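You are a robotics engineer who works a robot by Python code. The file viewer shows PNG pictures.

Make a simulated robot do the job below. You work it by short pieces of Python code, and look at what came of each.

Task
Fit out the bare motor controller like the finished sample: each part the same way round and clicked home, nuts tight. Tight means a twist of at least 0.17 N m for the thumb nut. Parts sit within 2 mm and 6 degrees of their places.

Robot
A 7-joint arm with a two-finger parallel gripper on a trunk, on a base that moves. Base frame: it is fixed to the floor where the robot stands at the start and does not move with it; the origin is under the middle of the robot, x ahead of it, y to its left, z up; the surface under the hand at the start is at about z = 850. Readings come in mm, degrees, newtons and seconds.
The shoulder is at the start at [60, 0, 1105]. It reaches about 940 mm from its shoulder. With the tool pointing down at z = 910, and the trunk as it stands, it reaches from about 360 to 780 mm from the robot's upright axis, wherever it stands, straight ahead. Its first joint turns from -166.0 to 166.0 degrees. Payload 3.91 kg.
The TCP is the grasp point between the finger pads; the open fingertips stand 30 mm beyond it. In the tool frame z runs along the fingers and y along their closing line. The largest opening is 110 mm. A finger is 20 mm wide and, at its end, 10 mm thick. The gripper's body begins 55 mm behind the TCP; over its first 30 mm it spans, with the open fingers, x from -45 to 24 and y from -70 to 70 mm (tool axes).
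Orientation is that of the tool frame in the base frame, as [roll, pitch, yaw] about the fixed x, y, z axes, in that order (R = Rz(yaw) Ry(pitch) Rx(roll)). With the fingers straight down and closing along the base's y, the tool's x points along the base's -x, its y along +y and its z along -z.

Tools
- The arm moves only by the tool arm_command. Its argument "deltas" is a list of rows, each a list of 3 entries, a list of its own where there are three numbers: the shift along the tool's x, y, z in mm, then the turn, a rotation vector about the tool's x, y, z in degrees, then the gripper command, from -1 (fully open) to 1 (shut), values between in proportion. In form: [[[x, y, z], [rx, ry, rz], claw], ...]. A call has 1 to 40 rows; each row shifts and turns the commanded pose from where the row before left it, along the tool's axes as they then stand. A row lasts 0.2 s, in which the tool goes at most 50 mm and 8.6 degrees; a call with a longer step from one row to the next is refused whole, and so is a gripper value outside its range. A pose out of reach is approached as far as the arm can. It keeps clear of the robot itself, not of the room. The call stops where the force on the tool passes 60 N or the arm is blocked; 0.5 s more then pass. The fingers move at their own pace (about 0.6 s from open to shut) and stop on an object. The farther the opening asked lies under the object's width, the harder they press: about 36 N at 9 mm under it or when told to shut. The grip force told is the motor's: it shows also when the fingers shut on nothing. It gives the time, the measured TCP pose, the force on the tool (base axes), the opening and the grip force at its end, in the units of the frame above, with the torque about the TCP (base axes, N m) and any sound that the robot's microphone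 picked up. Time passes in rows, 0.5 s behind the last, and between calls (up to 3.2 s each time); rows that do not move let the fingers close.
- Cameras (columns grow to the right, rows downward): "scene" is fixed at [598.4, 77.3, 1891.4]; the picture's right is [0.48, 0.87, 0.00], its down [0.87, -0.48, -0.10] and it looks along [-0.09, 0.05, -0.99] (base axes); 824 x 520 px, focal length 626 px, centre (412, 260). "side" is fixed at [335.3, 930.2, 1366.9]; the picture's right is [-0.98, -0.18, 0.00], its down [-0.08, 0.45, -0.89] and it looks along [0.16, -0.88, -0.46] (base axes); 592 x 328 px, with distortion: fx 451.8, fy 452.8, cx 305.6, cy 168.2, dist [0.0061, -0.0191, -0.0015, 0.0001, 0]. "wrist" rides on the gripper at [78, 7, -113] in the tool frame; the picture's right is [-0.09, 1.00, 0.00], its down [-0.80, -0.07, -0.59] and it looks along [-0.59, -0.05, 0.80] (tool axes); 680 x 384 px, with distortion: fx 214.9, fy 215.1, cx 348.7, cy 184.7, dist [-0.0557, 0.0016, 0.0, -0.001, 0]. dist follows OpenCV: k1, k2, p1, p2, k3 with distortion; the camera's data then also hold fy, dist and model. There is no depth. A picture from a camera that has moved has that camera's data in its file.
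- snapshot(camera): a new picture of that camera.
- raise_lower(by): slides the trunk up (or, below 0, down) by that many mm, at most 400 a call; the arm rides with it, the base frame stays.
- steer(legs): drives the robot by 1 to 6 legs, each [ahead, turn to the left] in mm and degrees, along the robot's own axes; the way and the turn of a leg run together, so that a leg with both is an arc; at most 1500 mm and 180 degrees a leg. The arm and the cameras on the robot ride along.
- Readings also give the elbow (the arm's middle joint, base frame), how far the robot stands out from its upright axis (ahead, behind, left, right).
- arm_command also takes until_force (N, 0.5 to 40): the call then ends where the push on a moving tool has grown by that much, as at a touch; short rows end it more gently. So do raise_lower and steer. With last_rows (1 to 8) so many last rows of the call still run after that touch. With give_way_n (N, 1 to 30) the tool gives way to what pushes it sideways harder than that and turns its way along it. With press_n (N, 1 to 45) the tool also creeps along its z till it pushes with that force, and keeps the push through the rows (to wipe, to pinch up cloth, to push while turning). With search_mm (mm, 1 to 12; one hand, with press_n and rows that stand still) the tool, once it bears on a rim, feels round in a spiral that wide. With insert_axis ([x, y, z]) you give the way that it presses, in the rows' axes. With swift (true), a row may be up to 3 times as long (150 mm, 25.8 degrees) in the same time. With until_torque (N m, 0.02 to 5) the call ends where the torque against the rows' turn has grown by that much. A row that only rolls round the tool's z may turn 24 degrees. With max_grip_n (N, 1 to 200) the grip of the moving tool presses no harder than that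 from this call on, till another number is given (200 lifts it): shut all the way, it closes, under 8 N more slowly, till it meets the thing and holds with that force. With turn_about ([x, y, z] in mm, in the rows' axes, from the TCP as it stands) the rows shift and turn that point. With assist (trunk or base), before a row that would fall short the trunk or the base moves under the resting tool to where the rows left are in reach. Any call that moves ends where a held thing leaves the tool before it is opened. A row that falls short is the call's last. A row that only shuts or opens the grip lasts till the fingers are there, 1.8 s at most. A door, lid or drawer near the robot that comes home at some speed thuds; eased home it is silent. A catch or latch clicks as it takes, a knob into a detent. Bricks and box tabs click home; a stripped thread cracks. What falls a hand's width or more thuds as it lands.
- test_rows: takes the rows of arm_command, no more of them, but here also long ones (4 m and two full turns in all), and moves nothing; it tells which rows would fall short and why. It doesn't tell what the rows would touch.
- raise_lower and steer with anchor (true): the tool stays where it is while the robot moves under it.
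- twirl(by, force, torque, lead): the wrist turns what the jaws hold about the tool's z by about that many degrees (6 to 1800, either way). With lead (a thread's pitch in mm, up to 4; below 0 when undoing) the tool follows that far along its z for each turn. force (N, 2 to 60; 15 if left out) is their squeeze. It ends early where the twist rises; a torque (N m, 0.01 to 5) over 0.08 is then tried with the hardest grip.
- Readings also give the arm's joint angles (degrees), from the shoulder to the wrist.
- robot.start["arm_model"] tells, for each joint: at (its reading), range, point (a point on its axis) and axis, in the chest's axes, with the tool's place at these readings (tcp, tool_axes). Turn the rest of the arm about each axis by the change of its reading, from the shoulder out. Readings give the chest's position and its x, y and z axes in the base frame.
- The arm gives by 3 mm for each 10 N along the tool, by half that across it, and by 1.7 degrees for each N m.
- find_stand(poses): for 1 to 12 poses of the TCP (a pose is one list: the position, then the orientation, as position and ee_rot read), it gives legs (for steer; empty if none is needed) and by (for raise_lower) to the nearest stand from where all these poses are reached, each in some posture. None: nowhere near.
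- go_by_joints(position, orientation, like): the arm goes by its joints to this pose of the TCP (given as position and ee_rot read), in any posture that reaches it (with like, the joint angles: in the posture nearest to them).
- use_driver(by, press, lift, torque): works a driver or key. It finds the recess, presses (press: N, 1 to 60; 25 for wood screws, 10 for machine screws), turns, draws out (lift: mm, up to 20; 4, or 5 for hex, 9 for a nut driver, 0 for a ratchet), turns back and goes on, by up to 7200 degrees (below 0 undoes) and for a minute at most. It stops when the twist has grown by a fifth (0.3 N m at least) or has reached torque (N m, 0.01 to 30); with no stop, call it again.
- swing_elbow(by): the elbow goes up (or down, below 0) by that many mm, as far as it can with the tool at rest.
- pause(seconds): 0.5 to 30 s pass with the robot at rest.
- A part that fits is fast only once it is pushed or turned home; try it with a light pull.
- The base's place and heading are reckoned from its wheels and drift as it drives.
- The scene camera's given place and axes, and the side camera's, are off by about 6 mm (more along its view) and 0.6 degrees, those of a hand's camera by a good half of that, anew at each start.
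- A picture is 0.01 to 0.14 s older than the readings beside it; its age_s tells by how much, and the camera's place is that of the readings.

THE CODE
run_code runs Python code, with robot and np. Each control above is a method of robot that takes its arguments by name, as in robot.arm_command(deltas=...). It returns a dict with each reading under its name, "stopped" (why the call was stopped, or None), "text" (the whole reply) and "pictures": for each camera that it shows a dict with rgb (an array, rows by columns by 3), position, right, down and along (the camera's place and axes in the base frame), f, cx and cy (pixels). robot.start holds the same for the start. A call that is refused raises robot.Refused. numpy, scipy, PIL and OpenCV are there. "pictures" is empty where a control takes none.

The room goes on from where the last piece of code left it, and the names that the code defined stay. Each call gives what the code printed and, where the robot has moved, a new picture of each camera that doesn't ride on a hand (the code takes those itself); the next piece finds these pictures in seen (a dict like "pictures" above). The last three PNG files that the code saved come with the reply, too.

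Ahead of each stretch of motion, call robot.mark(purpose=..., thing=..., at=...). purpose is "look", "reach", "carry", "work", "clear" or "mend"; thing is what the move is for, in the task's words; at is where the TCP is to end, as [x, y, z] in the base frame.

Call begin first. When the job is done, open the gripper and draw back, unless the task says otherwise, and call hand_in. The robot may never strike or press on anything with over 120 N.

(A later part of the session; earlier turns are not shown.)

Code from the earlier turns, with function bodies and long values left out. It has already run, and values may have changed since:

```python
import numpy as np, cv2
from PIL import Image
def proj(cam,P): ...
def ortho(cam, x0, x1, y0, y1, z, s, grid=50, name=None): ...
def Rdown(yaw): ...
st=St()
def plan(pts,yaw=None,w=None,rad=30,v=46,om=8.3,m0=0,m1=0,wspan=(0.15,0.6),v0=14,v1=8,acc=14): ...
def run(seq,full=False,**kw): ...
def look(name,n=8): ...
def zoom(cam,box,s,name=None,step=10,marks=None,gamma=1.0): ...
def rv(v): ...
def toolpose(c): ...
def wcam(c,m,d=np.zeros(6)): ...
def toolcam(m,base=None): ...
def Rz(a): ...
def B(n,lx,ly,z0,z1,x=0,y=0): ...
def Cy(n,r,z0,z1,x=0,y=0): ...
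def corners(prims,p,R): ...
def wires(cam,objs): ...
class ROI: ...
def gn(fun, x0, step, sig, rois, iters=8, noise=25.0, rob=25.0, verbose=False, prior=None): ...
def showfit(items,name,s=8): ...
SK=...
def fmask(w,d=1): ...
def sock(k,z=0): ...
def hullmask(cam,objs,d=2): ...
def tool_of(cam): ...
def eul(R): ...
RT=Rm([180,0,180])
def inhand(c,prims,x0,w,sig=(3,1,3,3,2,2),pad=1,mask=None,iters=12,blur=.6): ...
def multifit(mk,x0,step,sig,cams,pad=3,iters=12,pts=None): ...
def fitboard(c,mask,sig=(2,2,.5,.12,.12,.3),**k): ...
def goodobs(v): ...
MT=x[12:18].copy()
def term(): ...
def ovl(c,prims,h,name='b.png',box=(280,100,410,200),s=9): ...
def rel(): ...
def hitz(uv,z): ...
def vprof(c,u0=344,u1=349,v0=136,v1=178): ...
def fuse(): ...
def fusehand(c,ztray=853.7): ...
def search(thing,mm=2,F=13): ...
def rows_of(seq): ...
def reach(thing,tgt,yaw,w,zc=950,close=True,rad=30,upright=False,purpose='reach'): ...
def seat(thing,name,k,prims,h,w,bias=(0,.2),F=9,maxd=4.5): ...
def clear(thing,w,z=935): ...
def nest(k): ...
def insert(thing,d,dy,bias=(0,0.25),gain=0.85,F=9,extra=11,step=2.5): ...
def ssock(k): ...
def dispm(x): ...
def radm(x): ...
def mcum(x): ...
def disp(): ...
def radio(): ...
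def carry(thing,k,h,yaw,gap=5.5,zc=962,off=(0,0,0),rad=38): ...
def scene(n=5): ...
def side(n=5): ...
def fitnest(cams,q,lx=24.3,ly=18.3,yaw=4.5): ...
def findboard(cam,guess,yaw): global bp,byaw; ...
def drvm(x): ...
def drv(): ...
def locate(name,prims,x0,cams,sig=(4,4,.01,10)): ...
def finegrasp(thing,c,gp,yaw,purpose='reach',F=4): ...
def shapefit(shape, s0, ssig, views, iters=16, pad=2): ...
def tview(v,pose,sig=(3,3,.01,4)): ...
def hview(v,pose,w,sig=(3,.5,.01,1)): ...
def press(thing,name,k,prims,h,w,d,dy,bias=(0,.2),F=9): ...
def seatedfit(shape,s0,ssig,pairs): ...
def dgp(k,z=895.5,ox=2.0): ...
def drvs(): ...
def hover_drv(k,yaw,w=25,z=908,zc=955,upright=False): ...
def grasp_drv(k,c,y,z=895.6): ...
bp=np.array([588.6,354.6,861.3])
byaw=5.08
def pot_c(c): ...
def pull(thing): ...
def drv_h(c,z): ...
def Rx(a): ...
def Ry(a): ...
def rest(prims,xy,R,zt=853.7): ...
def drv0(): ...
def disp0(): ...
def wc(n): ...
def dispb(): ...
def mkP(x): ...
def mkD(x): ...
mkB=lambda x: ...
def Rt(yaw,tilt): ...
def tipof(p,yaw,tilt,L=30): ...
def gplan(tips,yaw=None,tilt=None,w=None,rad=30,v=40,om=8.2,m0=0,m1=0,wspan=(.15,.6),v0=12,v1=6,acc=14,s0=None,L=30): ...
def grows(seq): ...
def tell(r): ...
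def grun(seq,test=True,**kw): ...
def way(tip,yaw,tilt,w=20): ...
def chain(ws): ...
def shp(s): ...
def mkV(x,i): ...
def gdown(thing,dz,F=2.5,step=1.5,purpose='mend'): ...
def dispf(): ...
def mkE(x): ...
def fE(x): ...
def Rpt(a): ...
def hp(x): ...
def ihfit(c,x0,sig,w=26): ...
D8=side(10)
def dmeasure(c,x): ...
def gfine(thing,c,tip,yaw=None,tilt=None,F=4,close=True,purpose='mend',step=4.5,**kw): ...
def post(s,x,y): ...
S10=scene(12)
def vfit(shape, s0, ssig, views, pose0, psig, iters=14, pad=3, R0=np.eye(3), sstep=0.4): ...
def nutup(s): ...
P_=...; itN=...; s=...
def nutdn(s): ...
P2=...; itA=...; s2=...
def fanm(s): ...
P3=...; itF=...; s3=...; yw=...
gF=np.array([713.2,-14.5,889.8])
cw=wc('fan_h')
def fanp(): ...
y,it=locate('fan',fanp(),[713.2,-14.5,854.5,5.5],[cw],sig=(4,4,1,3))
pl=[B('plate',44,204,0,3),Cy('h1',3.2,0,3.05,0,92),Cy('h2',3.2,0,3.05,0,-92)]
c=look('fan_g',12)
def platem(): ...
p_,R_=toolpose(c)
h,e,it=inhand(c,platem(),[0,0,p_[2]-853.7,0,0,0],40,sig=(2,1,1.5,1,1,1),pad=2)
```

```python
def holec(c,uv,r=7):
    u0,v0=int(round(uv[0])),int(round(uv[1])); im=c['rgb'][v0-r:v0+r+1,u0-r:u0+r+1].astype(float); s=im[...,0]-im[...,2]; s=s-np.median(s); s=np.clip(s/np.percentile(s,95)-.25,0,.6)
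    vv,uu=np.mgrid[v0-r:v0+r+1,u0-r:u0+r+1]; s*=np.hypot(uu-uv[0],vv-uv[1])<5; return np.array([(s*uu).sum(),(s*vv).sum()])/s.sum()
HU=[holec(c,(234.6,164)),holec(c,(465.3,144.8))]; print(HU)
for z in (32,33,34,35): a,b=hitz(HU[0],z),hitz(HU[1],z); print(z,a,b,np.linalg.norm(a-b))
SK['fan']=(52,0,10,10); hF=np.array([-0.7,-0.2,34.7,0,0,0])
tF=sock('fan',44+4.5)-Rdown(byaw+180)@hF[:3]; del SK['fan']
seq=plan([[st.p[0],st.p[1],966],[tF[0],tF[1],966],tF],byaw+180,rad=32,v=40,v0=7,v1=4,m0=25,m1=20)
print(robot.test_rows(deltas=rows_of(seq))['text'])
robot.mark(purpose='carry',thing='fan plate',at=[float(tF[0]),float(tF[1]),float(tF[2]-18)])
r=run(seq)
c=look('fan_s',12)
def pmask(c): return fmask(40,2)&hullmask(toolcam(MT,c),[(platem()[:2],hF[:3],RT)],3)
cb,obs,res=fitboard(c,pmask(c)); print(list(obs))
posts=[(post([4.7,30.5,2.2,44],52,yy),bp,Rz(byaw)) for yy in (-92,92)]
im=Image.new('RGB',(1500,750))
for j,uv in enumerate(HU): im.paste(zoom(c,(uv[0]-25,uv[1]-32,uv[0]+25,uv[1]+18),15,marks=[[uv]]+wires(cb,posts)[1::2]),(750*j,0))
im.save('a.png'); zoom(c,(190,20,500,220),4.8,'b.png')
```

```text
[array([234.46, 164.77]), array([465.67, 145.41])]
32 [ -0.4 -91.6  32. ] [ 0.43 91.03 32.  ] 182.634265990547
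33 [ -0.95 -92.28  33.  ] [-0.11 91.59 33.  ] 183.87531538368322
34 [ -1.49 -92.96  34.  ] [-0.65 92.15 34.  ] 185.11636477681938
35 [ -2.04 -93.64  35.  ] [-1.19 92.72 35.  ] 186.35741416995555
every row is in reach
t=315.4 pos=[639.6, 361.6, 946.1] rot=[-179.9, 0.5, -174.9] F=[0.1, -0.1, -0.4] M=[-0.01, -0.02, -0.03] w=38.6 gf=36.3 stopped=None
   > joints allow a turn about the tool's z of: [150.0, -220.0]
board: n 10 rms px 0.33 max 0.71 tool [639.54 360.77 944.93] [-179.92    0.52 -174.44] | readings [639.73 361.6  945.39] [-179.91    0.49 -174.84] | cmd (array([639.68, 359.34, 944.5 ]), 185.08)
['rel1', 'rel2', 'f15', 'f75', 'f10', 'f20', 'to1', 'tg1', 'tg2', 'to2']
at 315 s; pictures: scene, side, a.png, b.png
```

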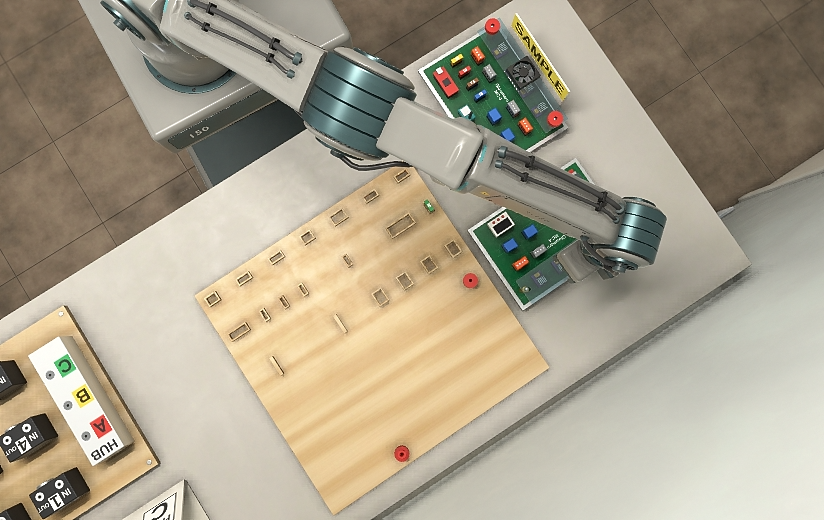

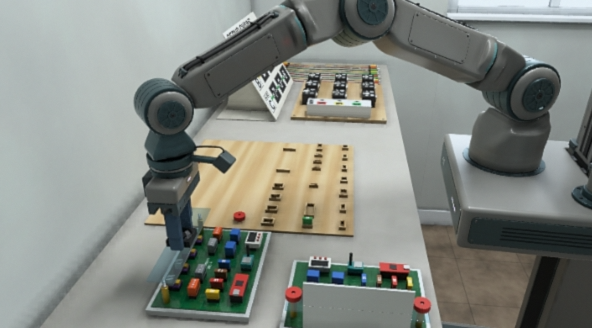

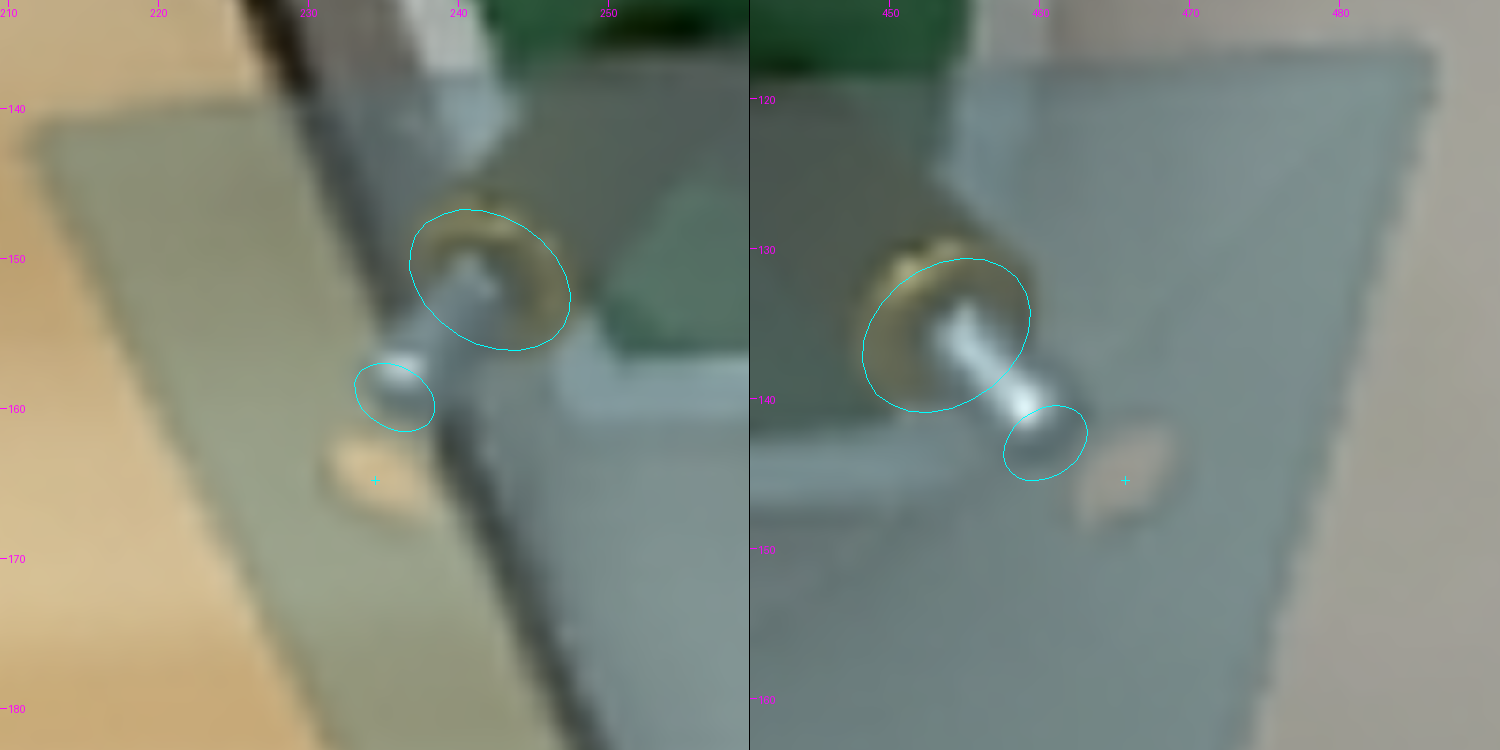

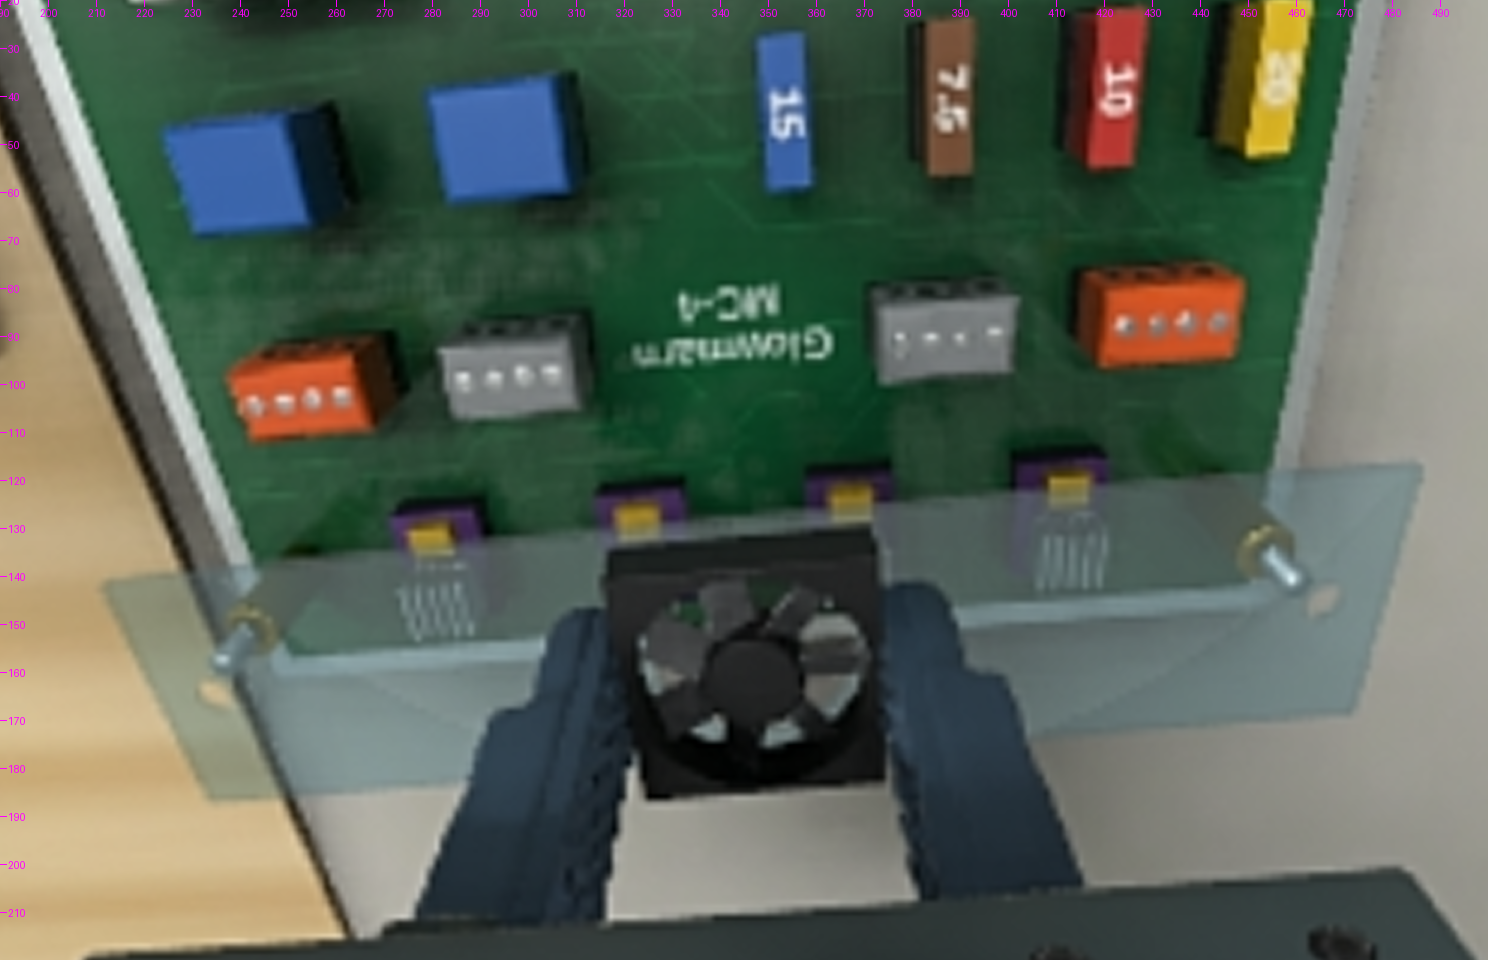

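```python
def perr(c,cb,show=True):
    p,R=tool_of(cb); E=[]; its=[]
    for j,yy in enumerate((-92,92)):
        mk=lambda x:[(post([4.7,30.5,2.0,43.5],x[0],x[1]),bp,Rz(byaw))]
        x,e,it=multifit(mk,[52,yy],[.3,.3],[1,1],[cb],pad=1,iters=8,pts=corners([Cy('t',4.7,26,31,52,yy),Cy('t',2,31,43,52,yy)],bp,Rz(byaw))); its+=it
        hb=Rz(byaw).T@(p+R@hitz(HU[j],33.1)-bp); E.append([x[0]-hb[0],x[1]-hb[1],hb[2]-1.5]); print('post',x,'hole',hb)
    E=np.array(E); d=E[:,:2].mean(0); dyaw=-np.degrees((E[1,0]-E[0,0])/184); print('shift (board axes)',d,'yaw %.2f'%dyaw,'underside at',E[:,2])
    if show: showfit(its,'c.png')
    return d,dyaw,E[:,2]
d,dyaw,zz=perr(c,cb)
```

```text
post [ 50.37 -91.83] hole [ 53.36 -90.75  50.68]
post [52.28 92.91] hole [50.99 93.23 50.4 ]
shift (board axes) [-0.85 -0.7 ] yaw -1.33 underside at [49.18 48.9 ]
at 315 s; pictures: c.png
```

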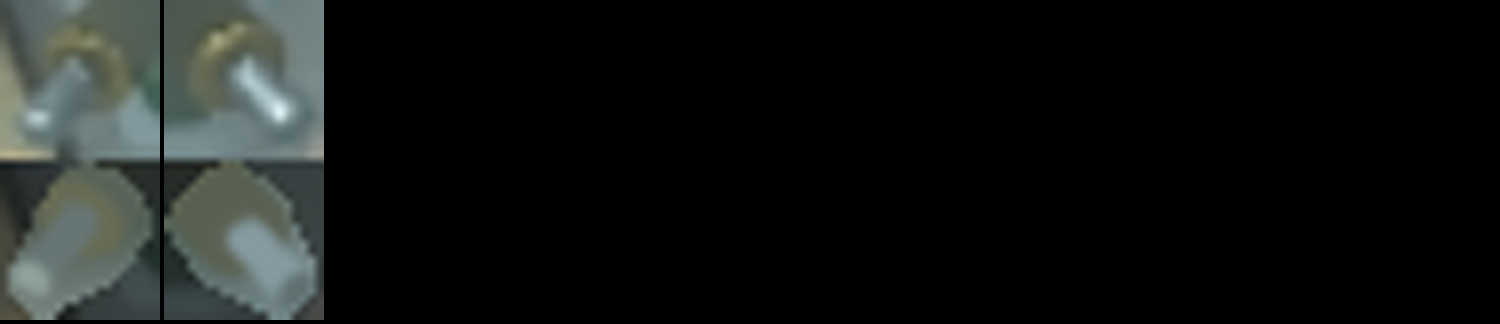

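```python
e=Rz(byaw)@np.array([-0.45,-1.15,0]); pa=st.p+e+[0,0,-1.2]; yy=st.yaw-0.55
robot.mark(purpose='carry',thing='fan plate',at=[float(v) for v in pa-[0,0,17.3]])
seq=[(pa,yy,0)]+[(pa-[0,0,2.2*i],yy,0) for i in range(1,11)]
zr=st.r['position'][2]; r=run(seq,until_force=4)
if r['stopped']: st.p[2]=r['position'][2]-0.3*max(0,r['force'][2])
print('sank',zr-r['position'][2])
c=look('fan_in',12); cb,obs,res=fitboard(c,pmask(c))
p,R=tool_of(cb); print([Rz(byaw).T@(p+R@hitz(uv,33.1)-bp) for uv in HU])
im=Image.new('RGB',(1500,750))
for j,uv in enumerate(HU): im.paste(zoom(c,(uv[0]-25,uv[1]-25,uv[0]+25,uv[1]+25),15,marks=[[uv]]),(750*j,0))
im.save('a.png')
```

```text
t=317.9 pos=[638.7, 359.1, 929.8] rot=[-179.9, 0.6, -175.4] F=[-0.1, 1.5, 0.5] M=[0.02, 0.04, 0.0] w=38.6 gf=35.8 stopped=stopped in row 10: the force on the tool changed by as much as was asked; the commanded pose now lies on the row's line, as far along as the tool got
   > joints allow a turn about the tool's z of: [160.0, -220.0]
   > stopped in row 10: the force on the tool changed by as much as was asked; the commanded pose now lies on the row's line, as far along as the tool got
sank 16.300000000000068
board: n 10 rms px 0.33 max 0.73 tool [639.02 359.03 929.18] [-179.89    0.56 -174.98] | readings [639.02 359.43 929.92] [-179.87    0.53 -175.39] | cmd (array([639.33, 358.16, 929.65]), 184.53)
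[array([ 51.85, -92.47,  34.97]), array([51.19, 91.53, 34.6 ])]
at 318 s; pictures: scene, side, a.png
```

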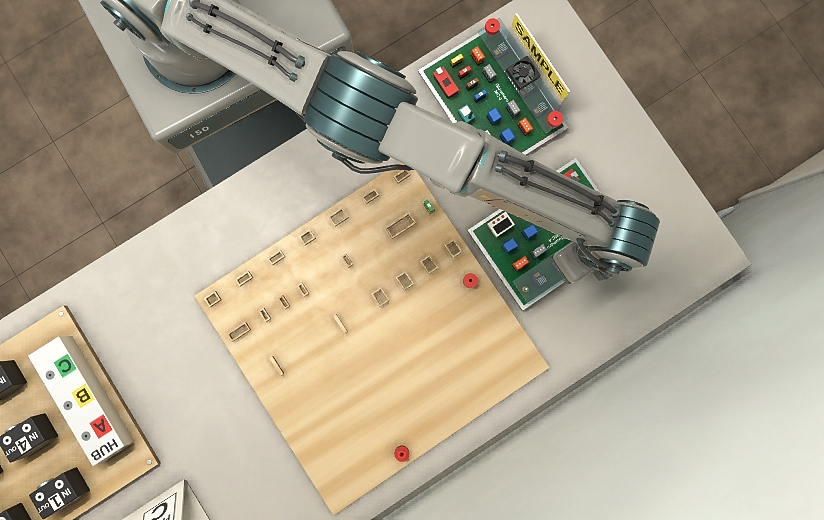

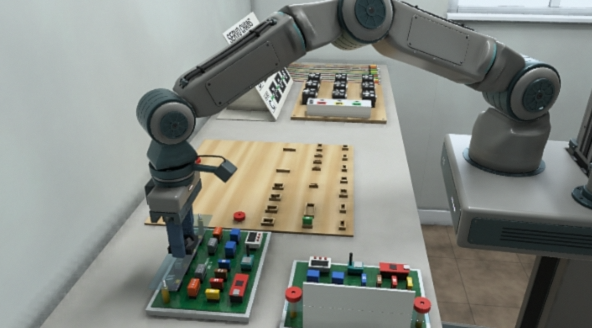

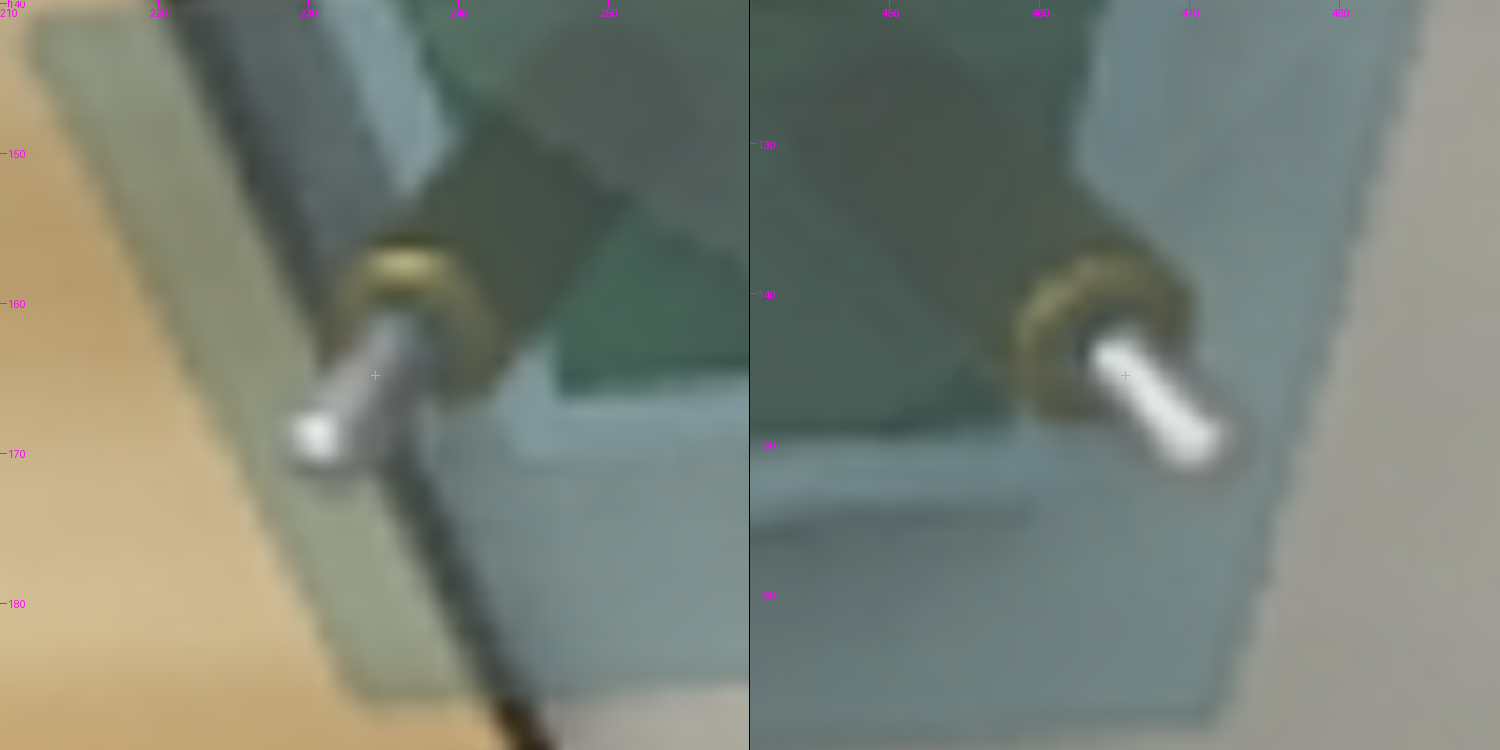

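```python
st.tilt=0.
PN_=bp+Rz(byaw)@np.array([52,-92,0]); PF_=bp+Rz(byaw)@np.array([51.5,92,0]); print(PN_,PF_,st.r['chest_position'] if 'chest_position' in st.r else st.r.keys())
for P,yaws in ((PF_,(300,185,60)),(PN_,(300,185,60))):
    ws=[way([639,359,935],185,0),way([593,201,930],260,0),way([593,201,860],275,0),way([593,201,930],275,0),way([P[0],P[1],930],yaws[0],0),way([P[0],P[1],910],yaws[0],0),way([P[0],P[1],905],yaws[1],0),way([P[0],P[1],900],yaws[2],0)]
    print(robot.test_rows(deltas=grows(chain(ws)))['text'])
for ex in (3,6,10,15):
    P=PF_+ex*np.array([.785,.62,0]); print(ex,robot.test_rows(deltas=grows(chain([way([639,359,935],185,0),way([P[0],P[1],930],275,0),way([P[0],P[1],902],275,0)])))['text'])
```

```text
[648.54 267.57 861.3 ] [631.75 450.8  861.3 ] dict_keys(['stopped', 'text', 'clock', 'position', 'ee_rot', 'force', 'moment', 'gripper_width', 'finger_force', 'joint angles', 'elbow', "joints allow a turn about the tool's z of", 'trunk travel left (down, up)', 'robot x, y, heading', 'stands out', 'chest position', 'chest axes', 'stopped in row 10', 'pictures'])
every row is in reach
every row is in reach
3 every row is in reach
6 every row is in reach
10 would fall short: row 4, 5 (row 4: the arm is stretched; short by 8.0 mm and 7.0 degrees; no clear posture reaches the last pose from here; it does with the base 100.0 mm ahead and 0.0 to the left; it does with the tool turned by [3.0, -30.0, 0.0] degrees about the base axes; with assist the robot looks for a place from which the rows are in reach)
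15 would fall short: row 4, 5 (row 4: the arm is stretched; short by 14.0 mm and 12.0 degrees; no clear posture reaches the last pose from here; it does with the base 100.0 mm ahead and 0.0 to the left; it does with the tool turned by [3.0, -30.0, 0.0] degrees about the base axes; with assist the robot looks for a place from which the rows are in reach)
at 318 s; pictures: scene, side
```

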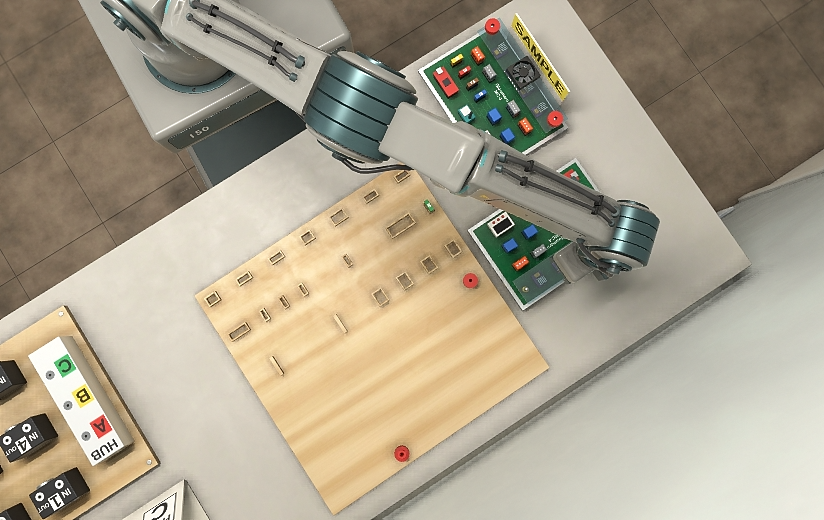

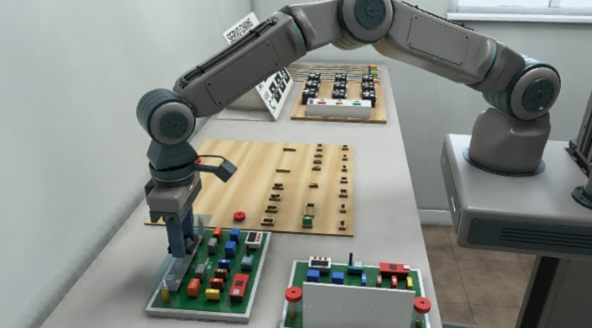

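```python
clear('fan plate',52,958)
gA=np.array([593.0,201.5,890.0])
reach('thumb nut',gA+[0,0,13],275,36,zc=962,close=False)
c=look('nA_h',10); cw=wc('nA_h')
def nut(): return [Cy('disc',11.9,4.6,13.3),Cy('boss',6.5,0,4.6),Cy('hole',2.65,9,13.35)]
y,it=locate('nutA',nut(),[593,201.5,855,0],[cw],sig=(4,4,1,.01))
zoom(c,(280,100,410,200),9,'a.png',gamma=.8,marks=wires(cw,[(nut(),y[:3],np.eye(3))]))
print(toolpose(c)[0],eul(toolpose(c)[1]))
S11=scene(10); D11=side(16); zoom(D11,(140,200,280,328),8,'b.png',gamma=.8)
```

```text
t=319.1 pos=[638.1, 358.4, 957.6] rot=[180.0, 0.4, -175.3] F=[0.2, -0.2, 0.2] M=[0.01, 0.02, -0.02] w=51.4 gf=0.1 stopped=None
   > joints allow a turn about the tool's z of: [150.0, -220.0]
t=322.4 pos=[593.2, 202.1, 904.1] rot=[-179.6, 0.0, -85.0] F=[-0.3, 0.4, 0.6] M=[-0.02, 0.01, -0.01] w=36.8 gf=0.0 stopped=None
   > joints allow a turn about the tool's z of: [290.0, -140.0]
nutA [592.79 202.32 854.5    0.  ] 7.4
[592.63 201.98 903.98] [-179.62    0.    -85.06]
at 322 s; pictures: scene, side, a.png, b.png
```

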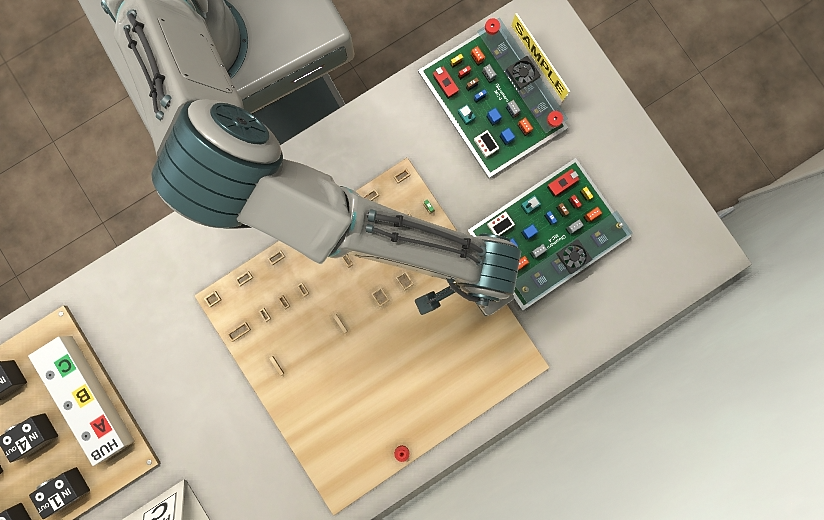

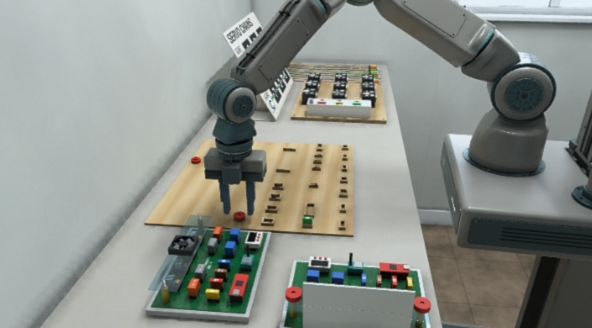

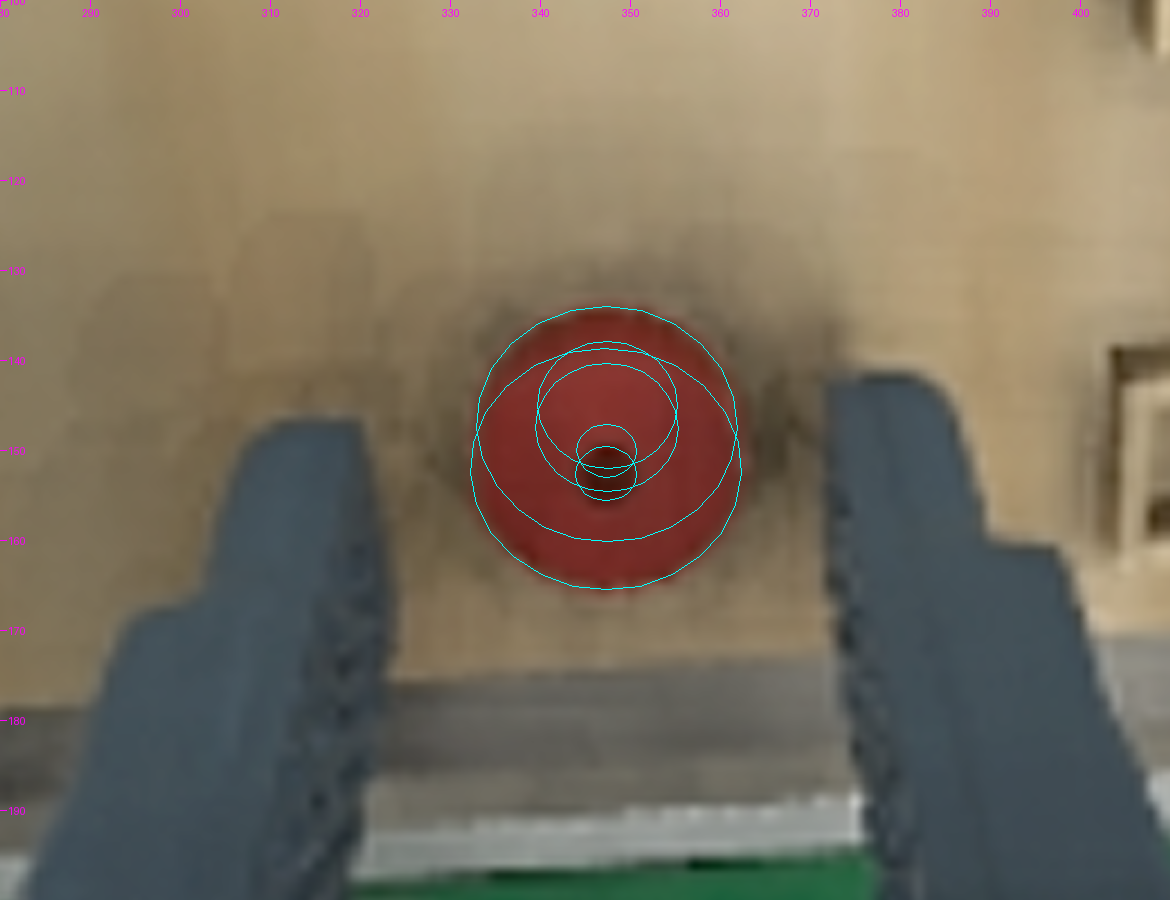

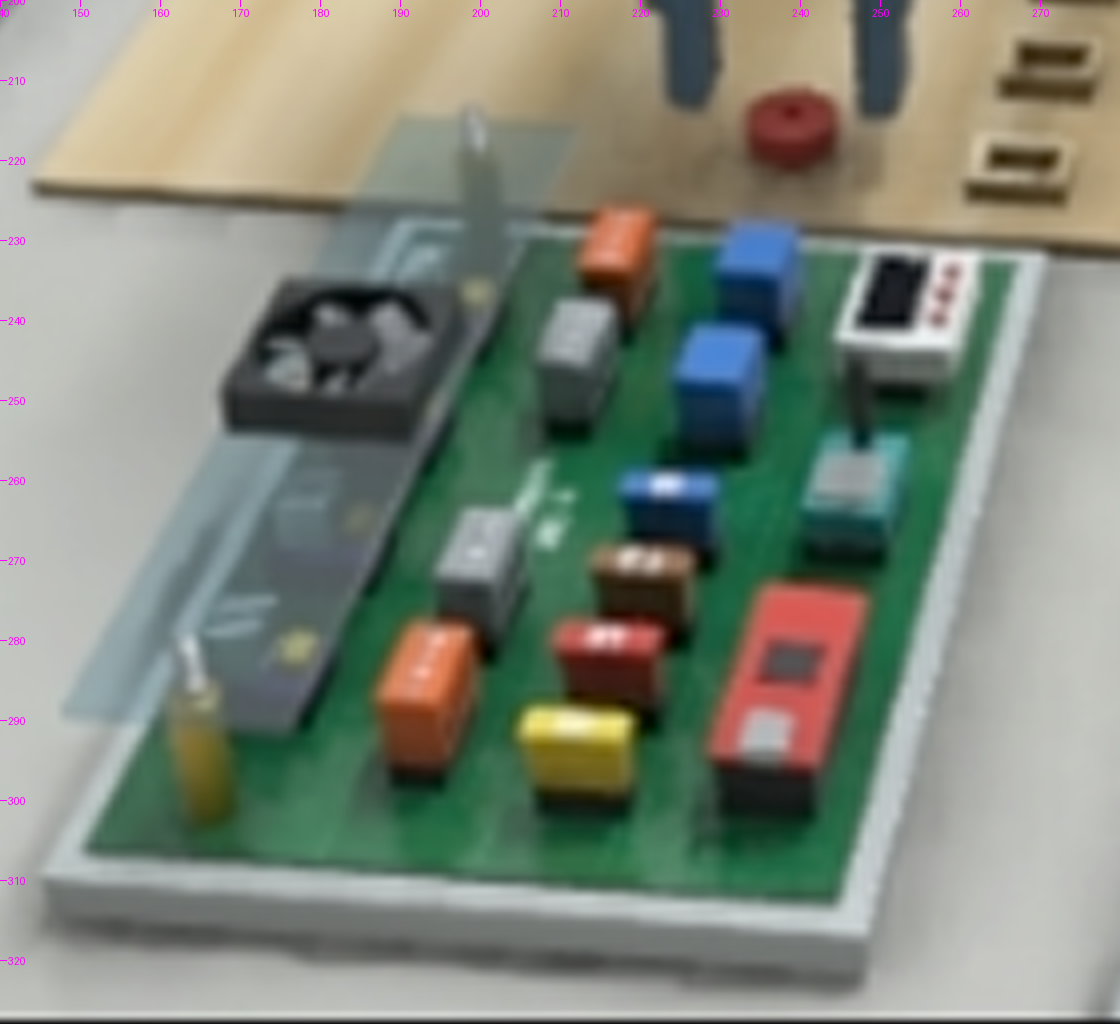

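```python
r=gfine('thumb nut',c,[y[0],y[1],859.8],close=False,purpose='reach')
c=look('nA_g0',10)
def nutfit(c,z,w,sz=1.,x0=(0,0)):
    h,e,it=inhand(c,nut(),[x0[0],x0[1],z,0,0,0],w,sig=(3,2,sz,.01,.01,.01),pad=2); return h,e,it
p_,R_=toolpose(c); print(p_)
for sz in (.01,2): h,e,it=nutfit(c,p_[2]-854.5,37,sz); print(h,e)
ovl(c,nut(),h,'a.png')
```

```text
t=323.7 pos=[592.3, 201.7, 888.8] rot=[-179.6, -0.1, -85.2] F=[-0.1, 0.0, -0.3] M=[0.0, -0.05, -0.01] w=36.8 gf=0.1 stopped=None
   > joint angles: [4.6, 54.9, 38.4, 90.5, -42.1, 49.5, -44.5]
   > joints allow a turn about the tool's z of: [290.0, -140.0]
[591.82 201.43 888.63]
[-0.59 -0.16 34.13  0.   -0.    0.  ] 8.897931347895431
[-0.88 -0.13 34.65  0.   -0.    0.  ] 9.044761700791295
at 324 s; pictures: scene, side, a.png
```

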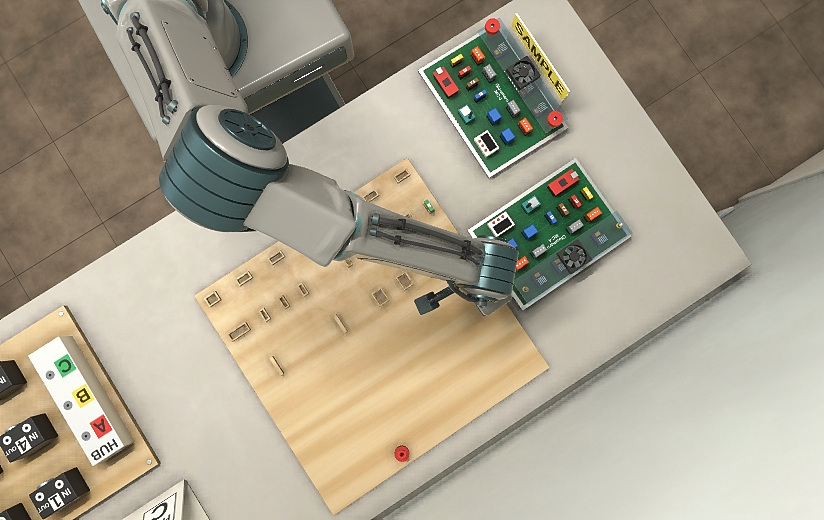

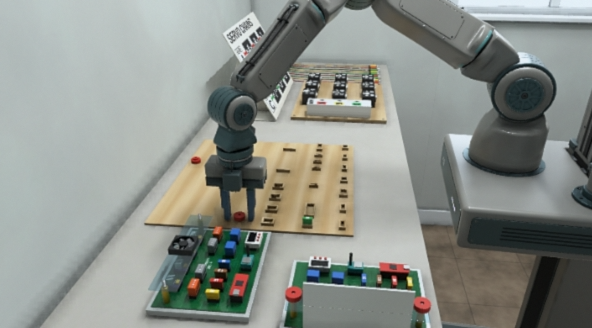

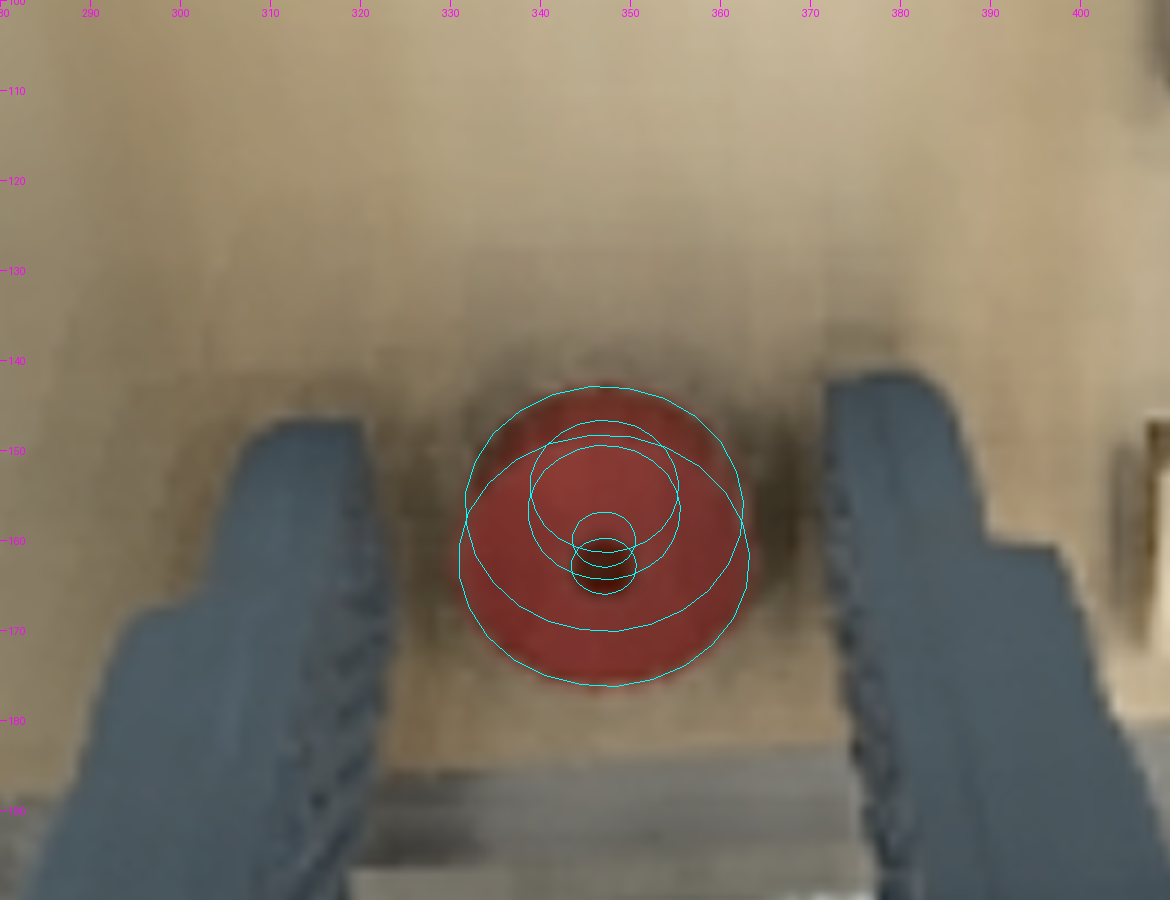

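```python
robot.mark(purpose='reach',thing='thumb nut',at=[float(v) for v in st.p])
pa=st.p+Rdown(st.yaw)@np.array([-0.7,0,0])
r=run([(pa,st.yaw,st.w),(pa,st.yaw,0)])
assert 21<r['gripper_width']<24.5
tN=PN_+[0,0,43.5+5.5+34.4]
robot.mark(purpose='carry',thing='thumb nut',at=[float(v) for v in tN-[0,0,7]])
r=run(plan([[st.p[0],st.p[1],956],[tN[0],tN[1],956],tN],275,rad=26,v0=8,v1=4))
c=look('nA_s',12)
h,e,it=nutfit(c,34.4,24,.01); print(h,e); hN=h.copy()
def boardmask(c,w,held=None):
    m=fmask(w,2); cw=wcam(c,MT)
    m&=hullmask(cw,[(platem()[:2],bp+Rz(byaw)@np.array([52,0,32]),Rz(byaw))],3)
    if held is not None: m&=hullmask(toolcam(MT,c),[(nut(),np.array(held[:3]),RT)],3)
    return m
cb,obs,res=fitboard(c,boardmask(c,24,h)); print(list(obs))
p,R=tool_of(cb); print('to stud',PN_+[0,0,43.5]-(p+R@h[:3]))
zoom(c,(280,100,410,200),9,'a.png',gamma=.8,marks=wires(cb,[(post([4.7,31,2.0,43.5],52,-92),bp,Rz(byaw))])+wires(toolcam(MT),[(nut()[:1],h[:3],RT)]))
Image.fromarray(c['rgb'][:260]).resize((1360,520),Image.BICUBIC).save('b.png')
```

```text
t=324.3 pos=[591.1, 203.0, 887.2] rot=[-179.6, -0.1, -85.2] F=[0.2, 0.6, -0.2] M=[0.0, 0.02, 0.04] w=22.7 gf=35.9 stopped=None
   > joints allow a turn about the tool's z of: [290.0, -140.0]
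t=326.2 pos=[647.7, 268.7, 945.1] rot=[-179.6, -0.1, -85.2] F=[0.4, 0.9, -0.3] M=[0.03, 0.0, -0.02] w=22.7 gf=36.2 stopped=None
   > joints allow a turn about the tool's z of: [270.0, -130.0]
[-0.48 -0.13 34.4   0.   -0.    0.  ] 10.02734856210107
board: n 3 rms px 0.17 max 0.28 tool [648.29 267.88 944.85] [-179.57   -0.05  -85.13] | readings [648.04 269.08 944.94] [-179.59   -0.05  -85.19] | cmd (array([648.54, 267.57, 944.7 ]), 275.0)
['disp', 'rel1', 'rel2']
to stud [-0.09 -0.79 -5.65]
at 326 s; pictures: scene, side, a.png, b.png
```

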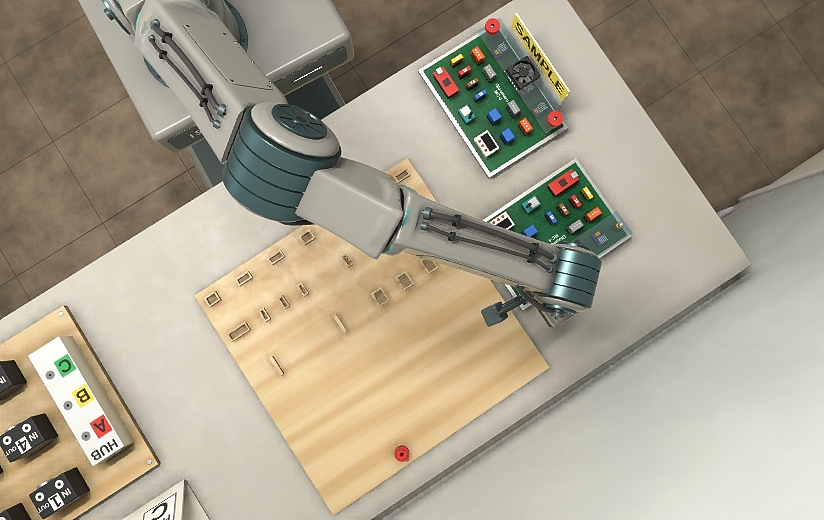

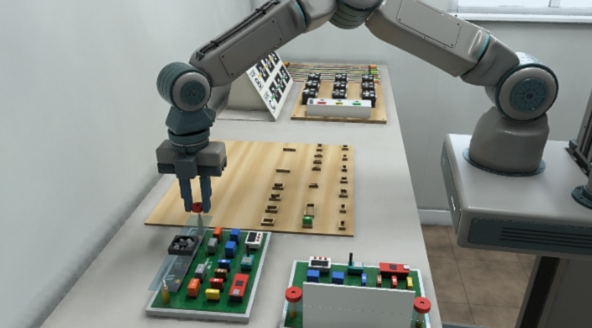

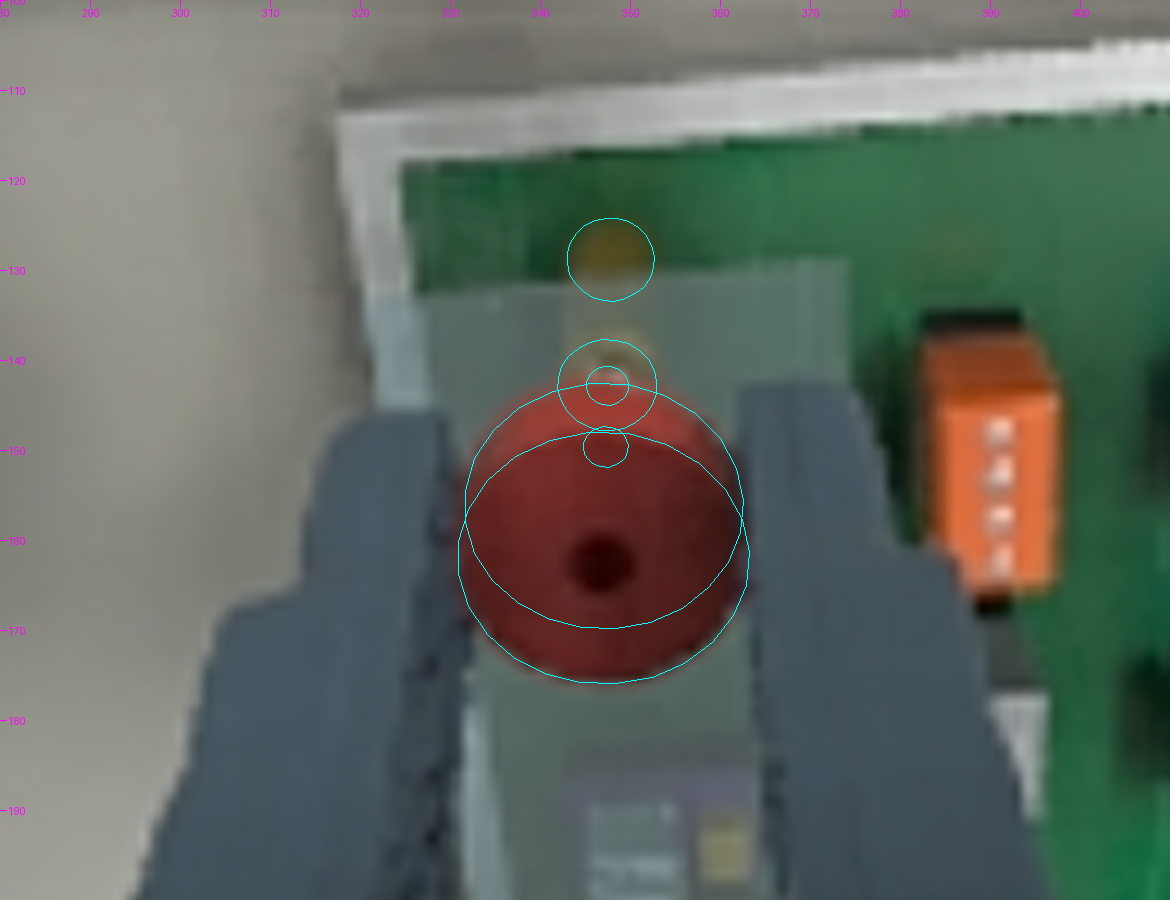

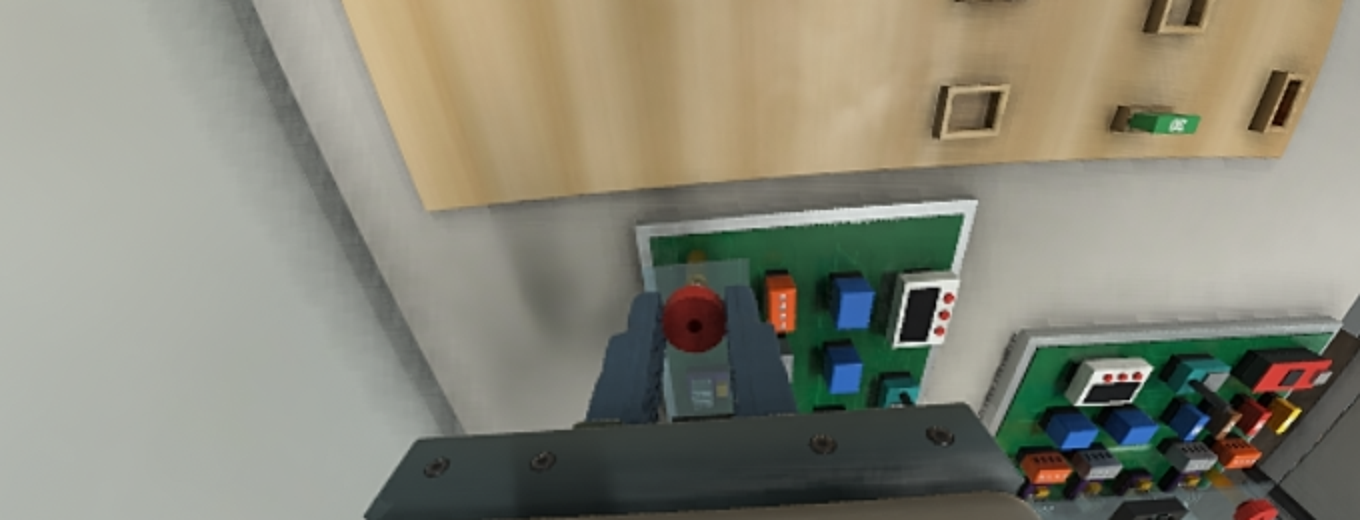

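```python
robot.mark(purpose='work',thing='thumb nut',at=[float(v) for v in st.p+[-.1,-.75,-8]])
pa=st.p+[-0.1,-0.75,-0.8]
seq=[(pa,st.yaw,0)]+[(pa-[0,0,1.5*i],st.yaw,0) for i in range(1,11)]
zr=st.r['position'][2]; r=run(seq,until_force=3)
if r['stopped']: st.p[2]=r['position'][2]-0.3*max(0,r['force'][2])
print('sank',zr-r['position'][2])
c=look('nA_t',12)
h,e,it=nutfit(c,34.4,24,.01); print(h,e)
cb,obs,res=fitboard(c,boardmask(c,24,h)); print(list(obs))
p,R=tool_of(cb); print('to stud',PN_+[0,0,43.5]-(p+R@h[:3]))
zoom(c,(280,100,410,200),9,'a.png',gamma=.8,marks=wires(cb,[(post([4.7,31,2.0,43.5],52,-92),bp,Rz(byaw))])[:1])
D_=side(16); u,v=proj(D_,PN_+[0,0,45]); zoom(D_,(u-25,v-25,u+25,v+25),16,'b.png',gamma=.8)
```

```text
t=328.1 pos=[649.7, 268.3, 938.9] rot=[-179.6, -0.1, -85.2] F=[-0.7, 0.1, -0.1] M=[0.01, -0.02, 0.0] w=22.7 gf=35.8 stopped=stopped in row 7: the force on the tool changed by as much as was asked; the commanded pose now lies on the row's line, as far along as the tool got
   > joints allow a turn about the tool's z of: [270.0, -130.0]
   > stopped in row 7: the force on the tool changed by as much as was asked; the commanded pose now lies on the row's line, as far along as the tool got
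sank 6.2000000000000455
[-0.42 -0.11 34.4   0.   -0.    0.  ] 9.713854100938923
board: n 3 rms px 0.20 max 0.28 tool [648.87 266.36 937.82] [-179.58   -0.    -85.08] | readings [649.51 268.07 937.87] [-179.6    -0.    -85.15] | cmd (array([648.44, 266.82, 938.9 ]), 275.0)
['disp', 'rel1', 'rel2']
to stud [-0.65  0.76  1.37]
at 328 s; pictures: scene, side, a.png, b.png
```

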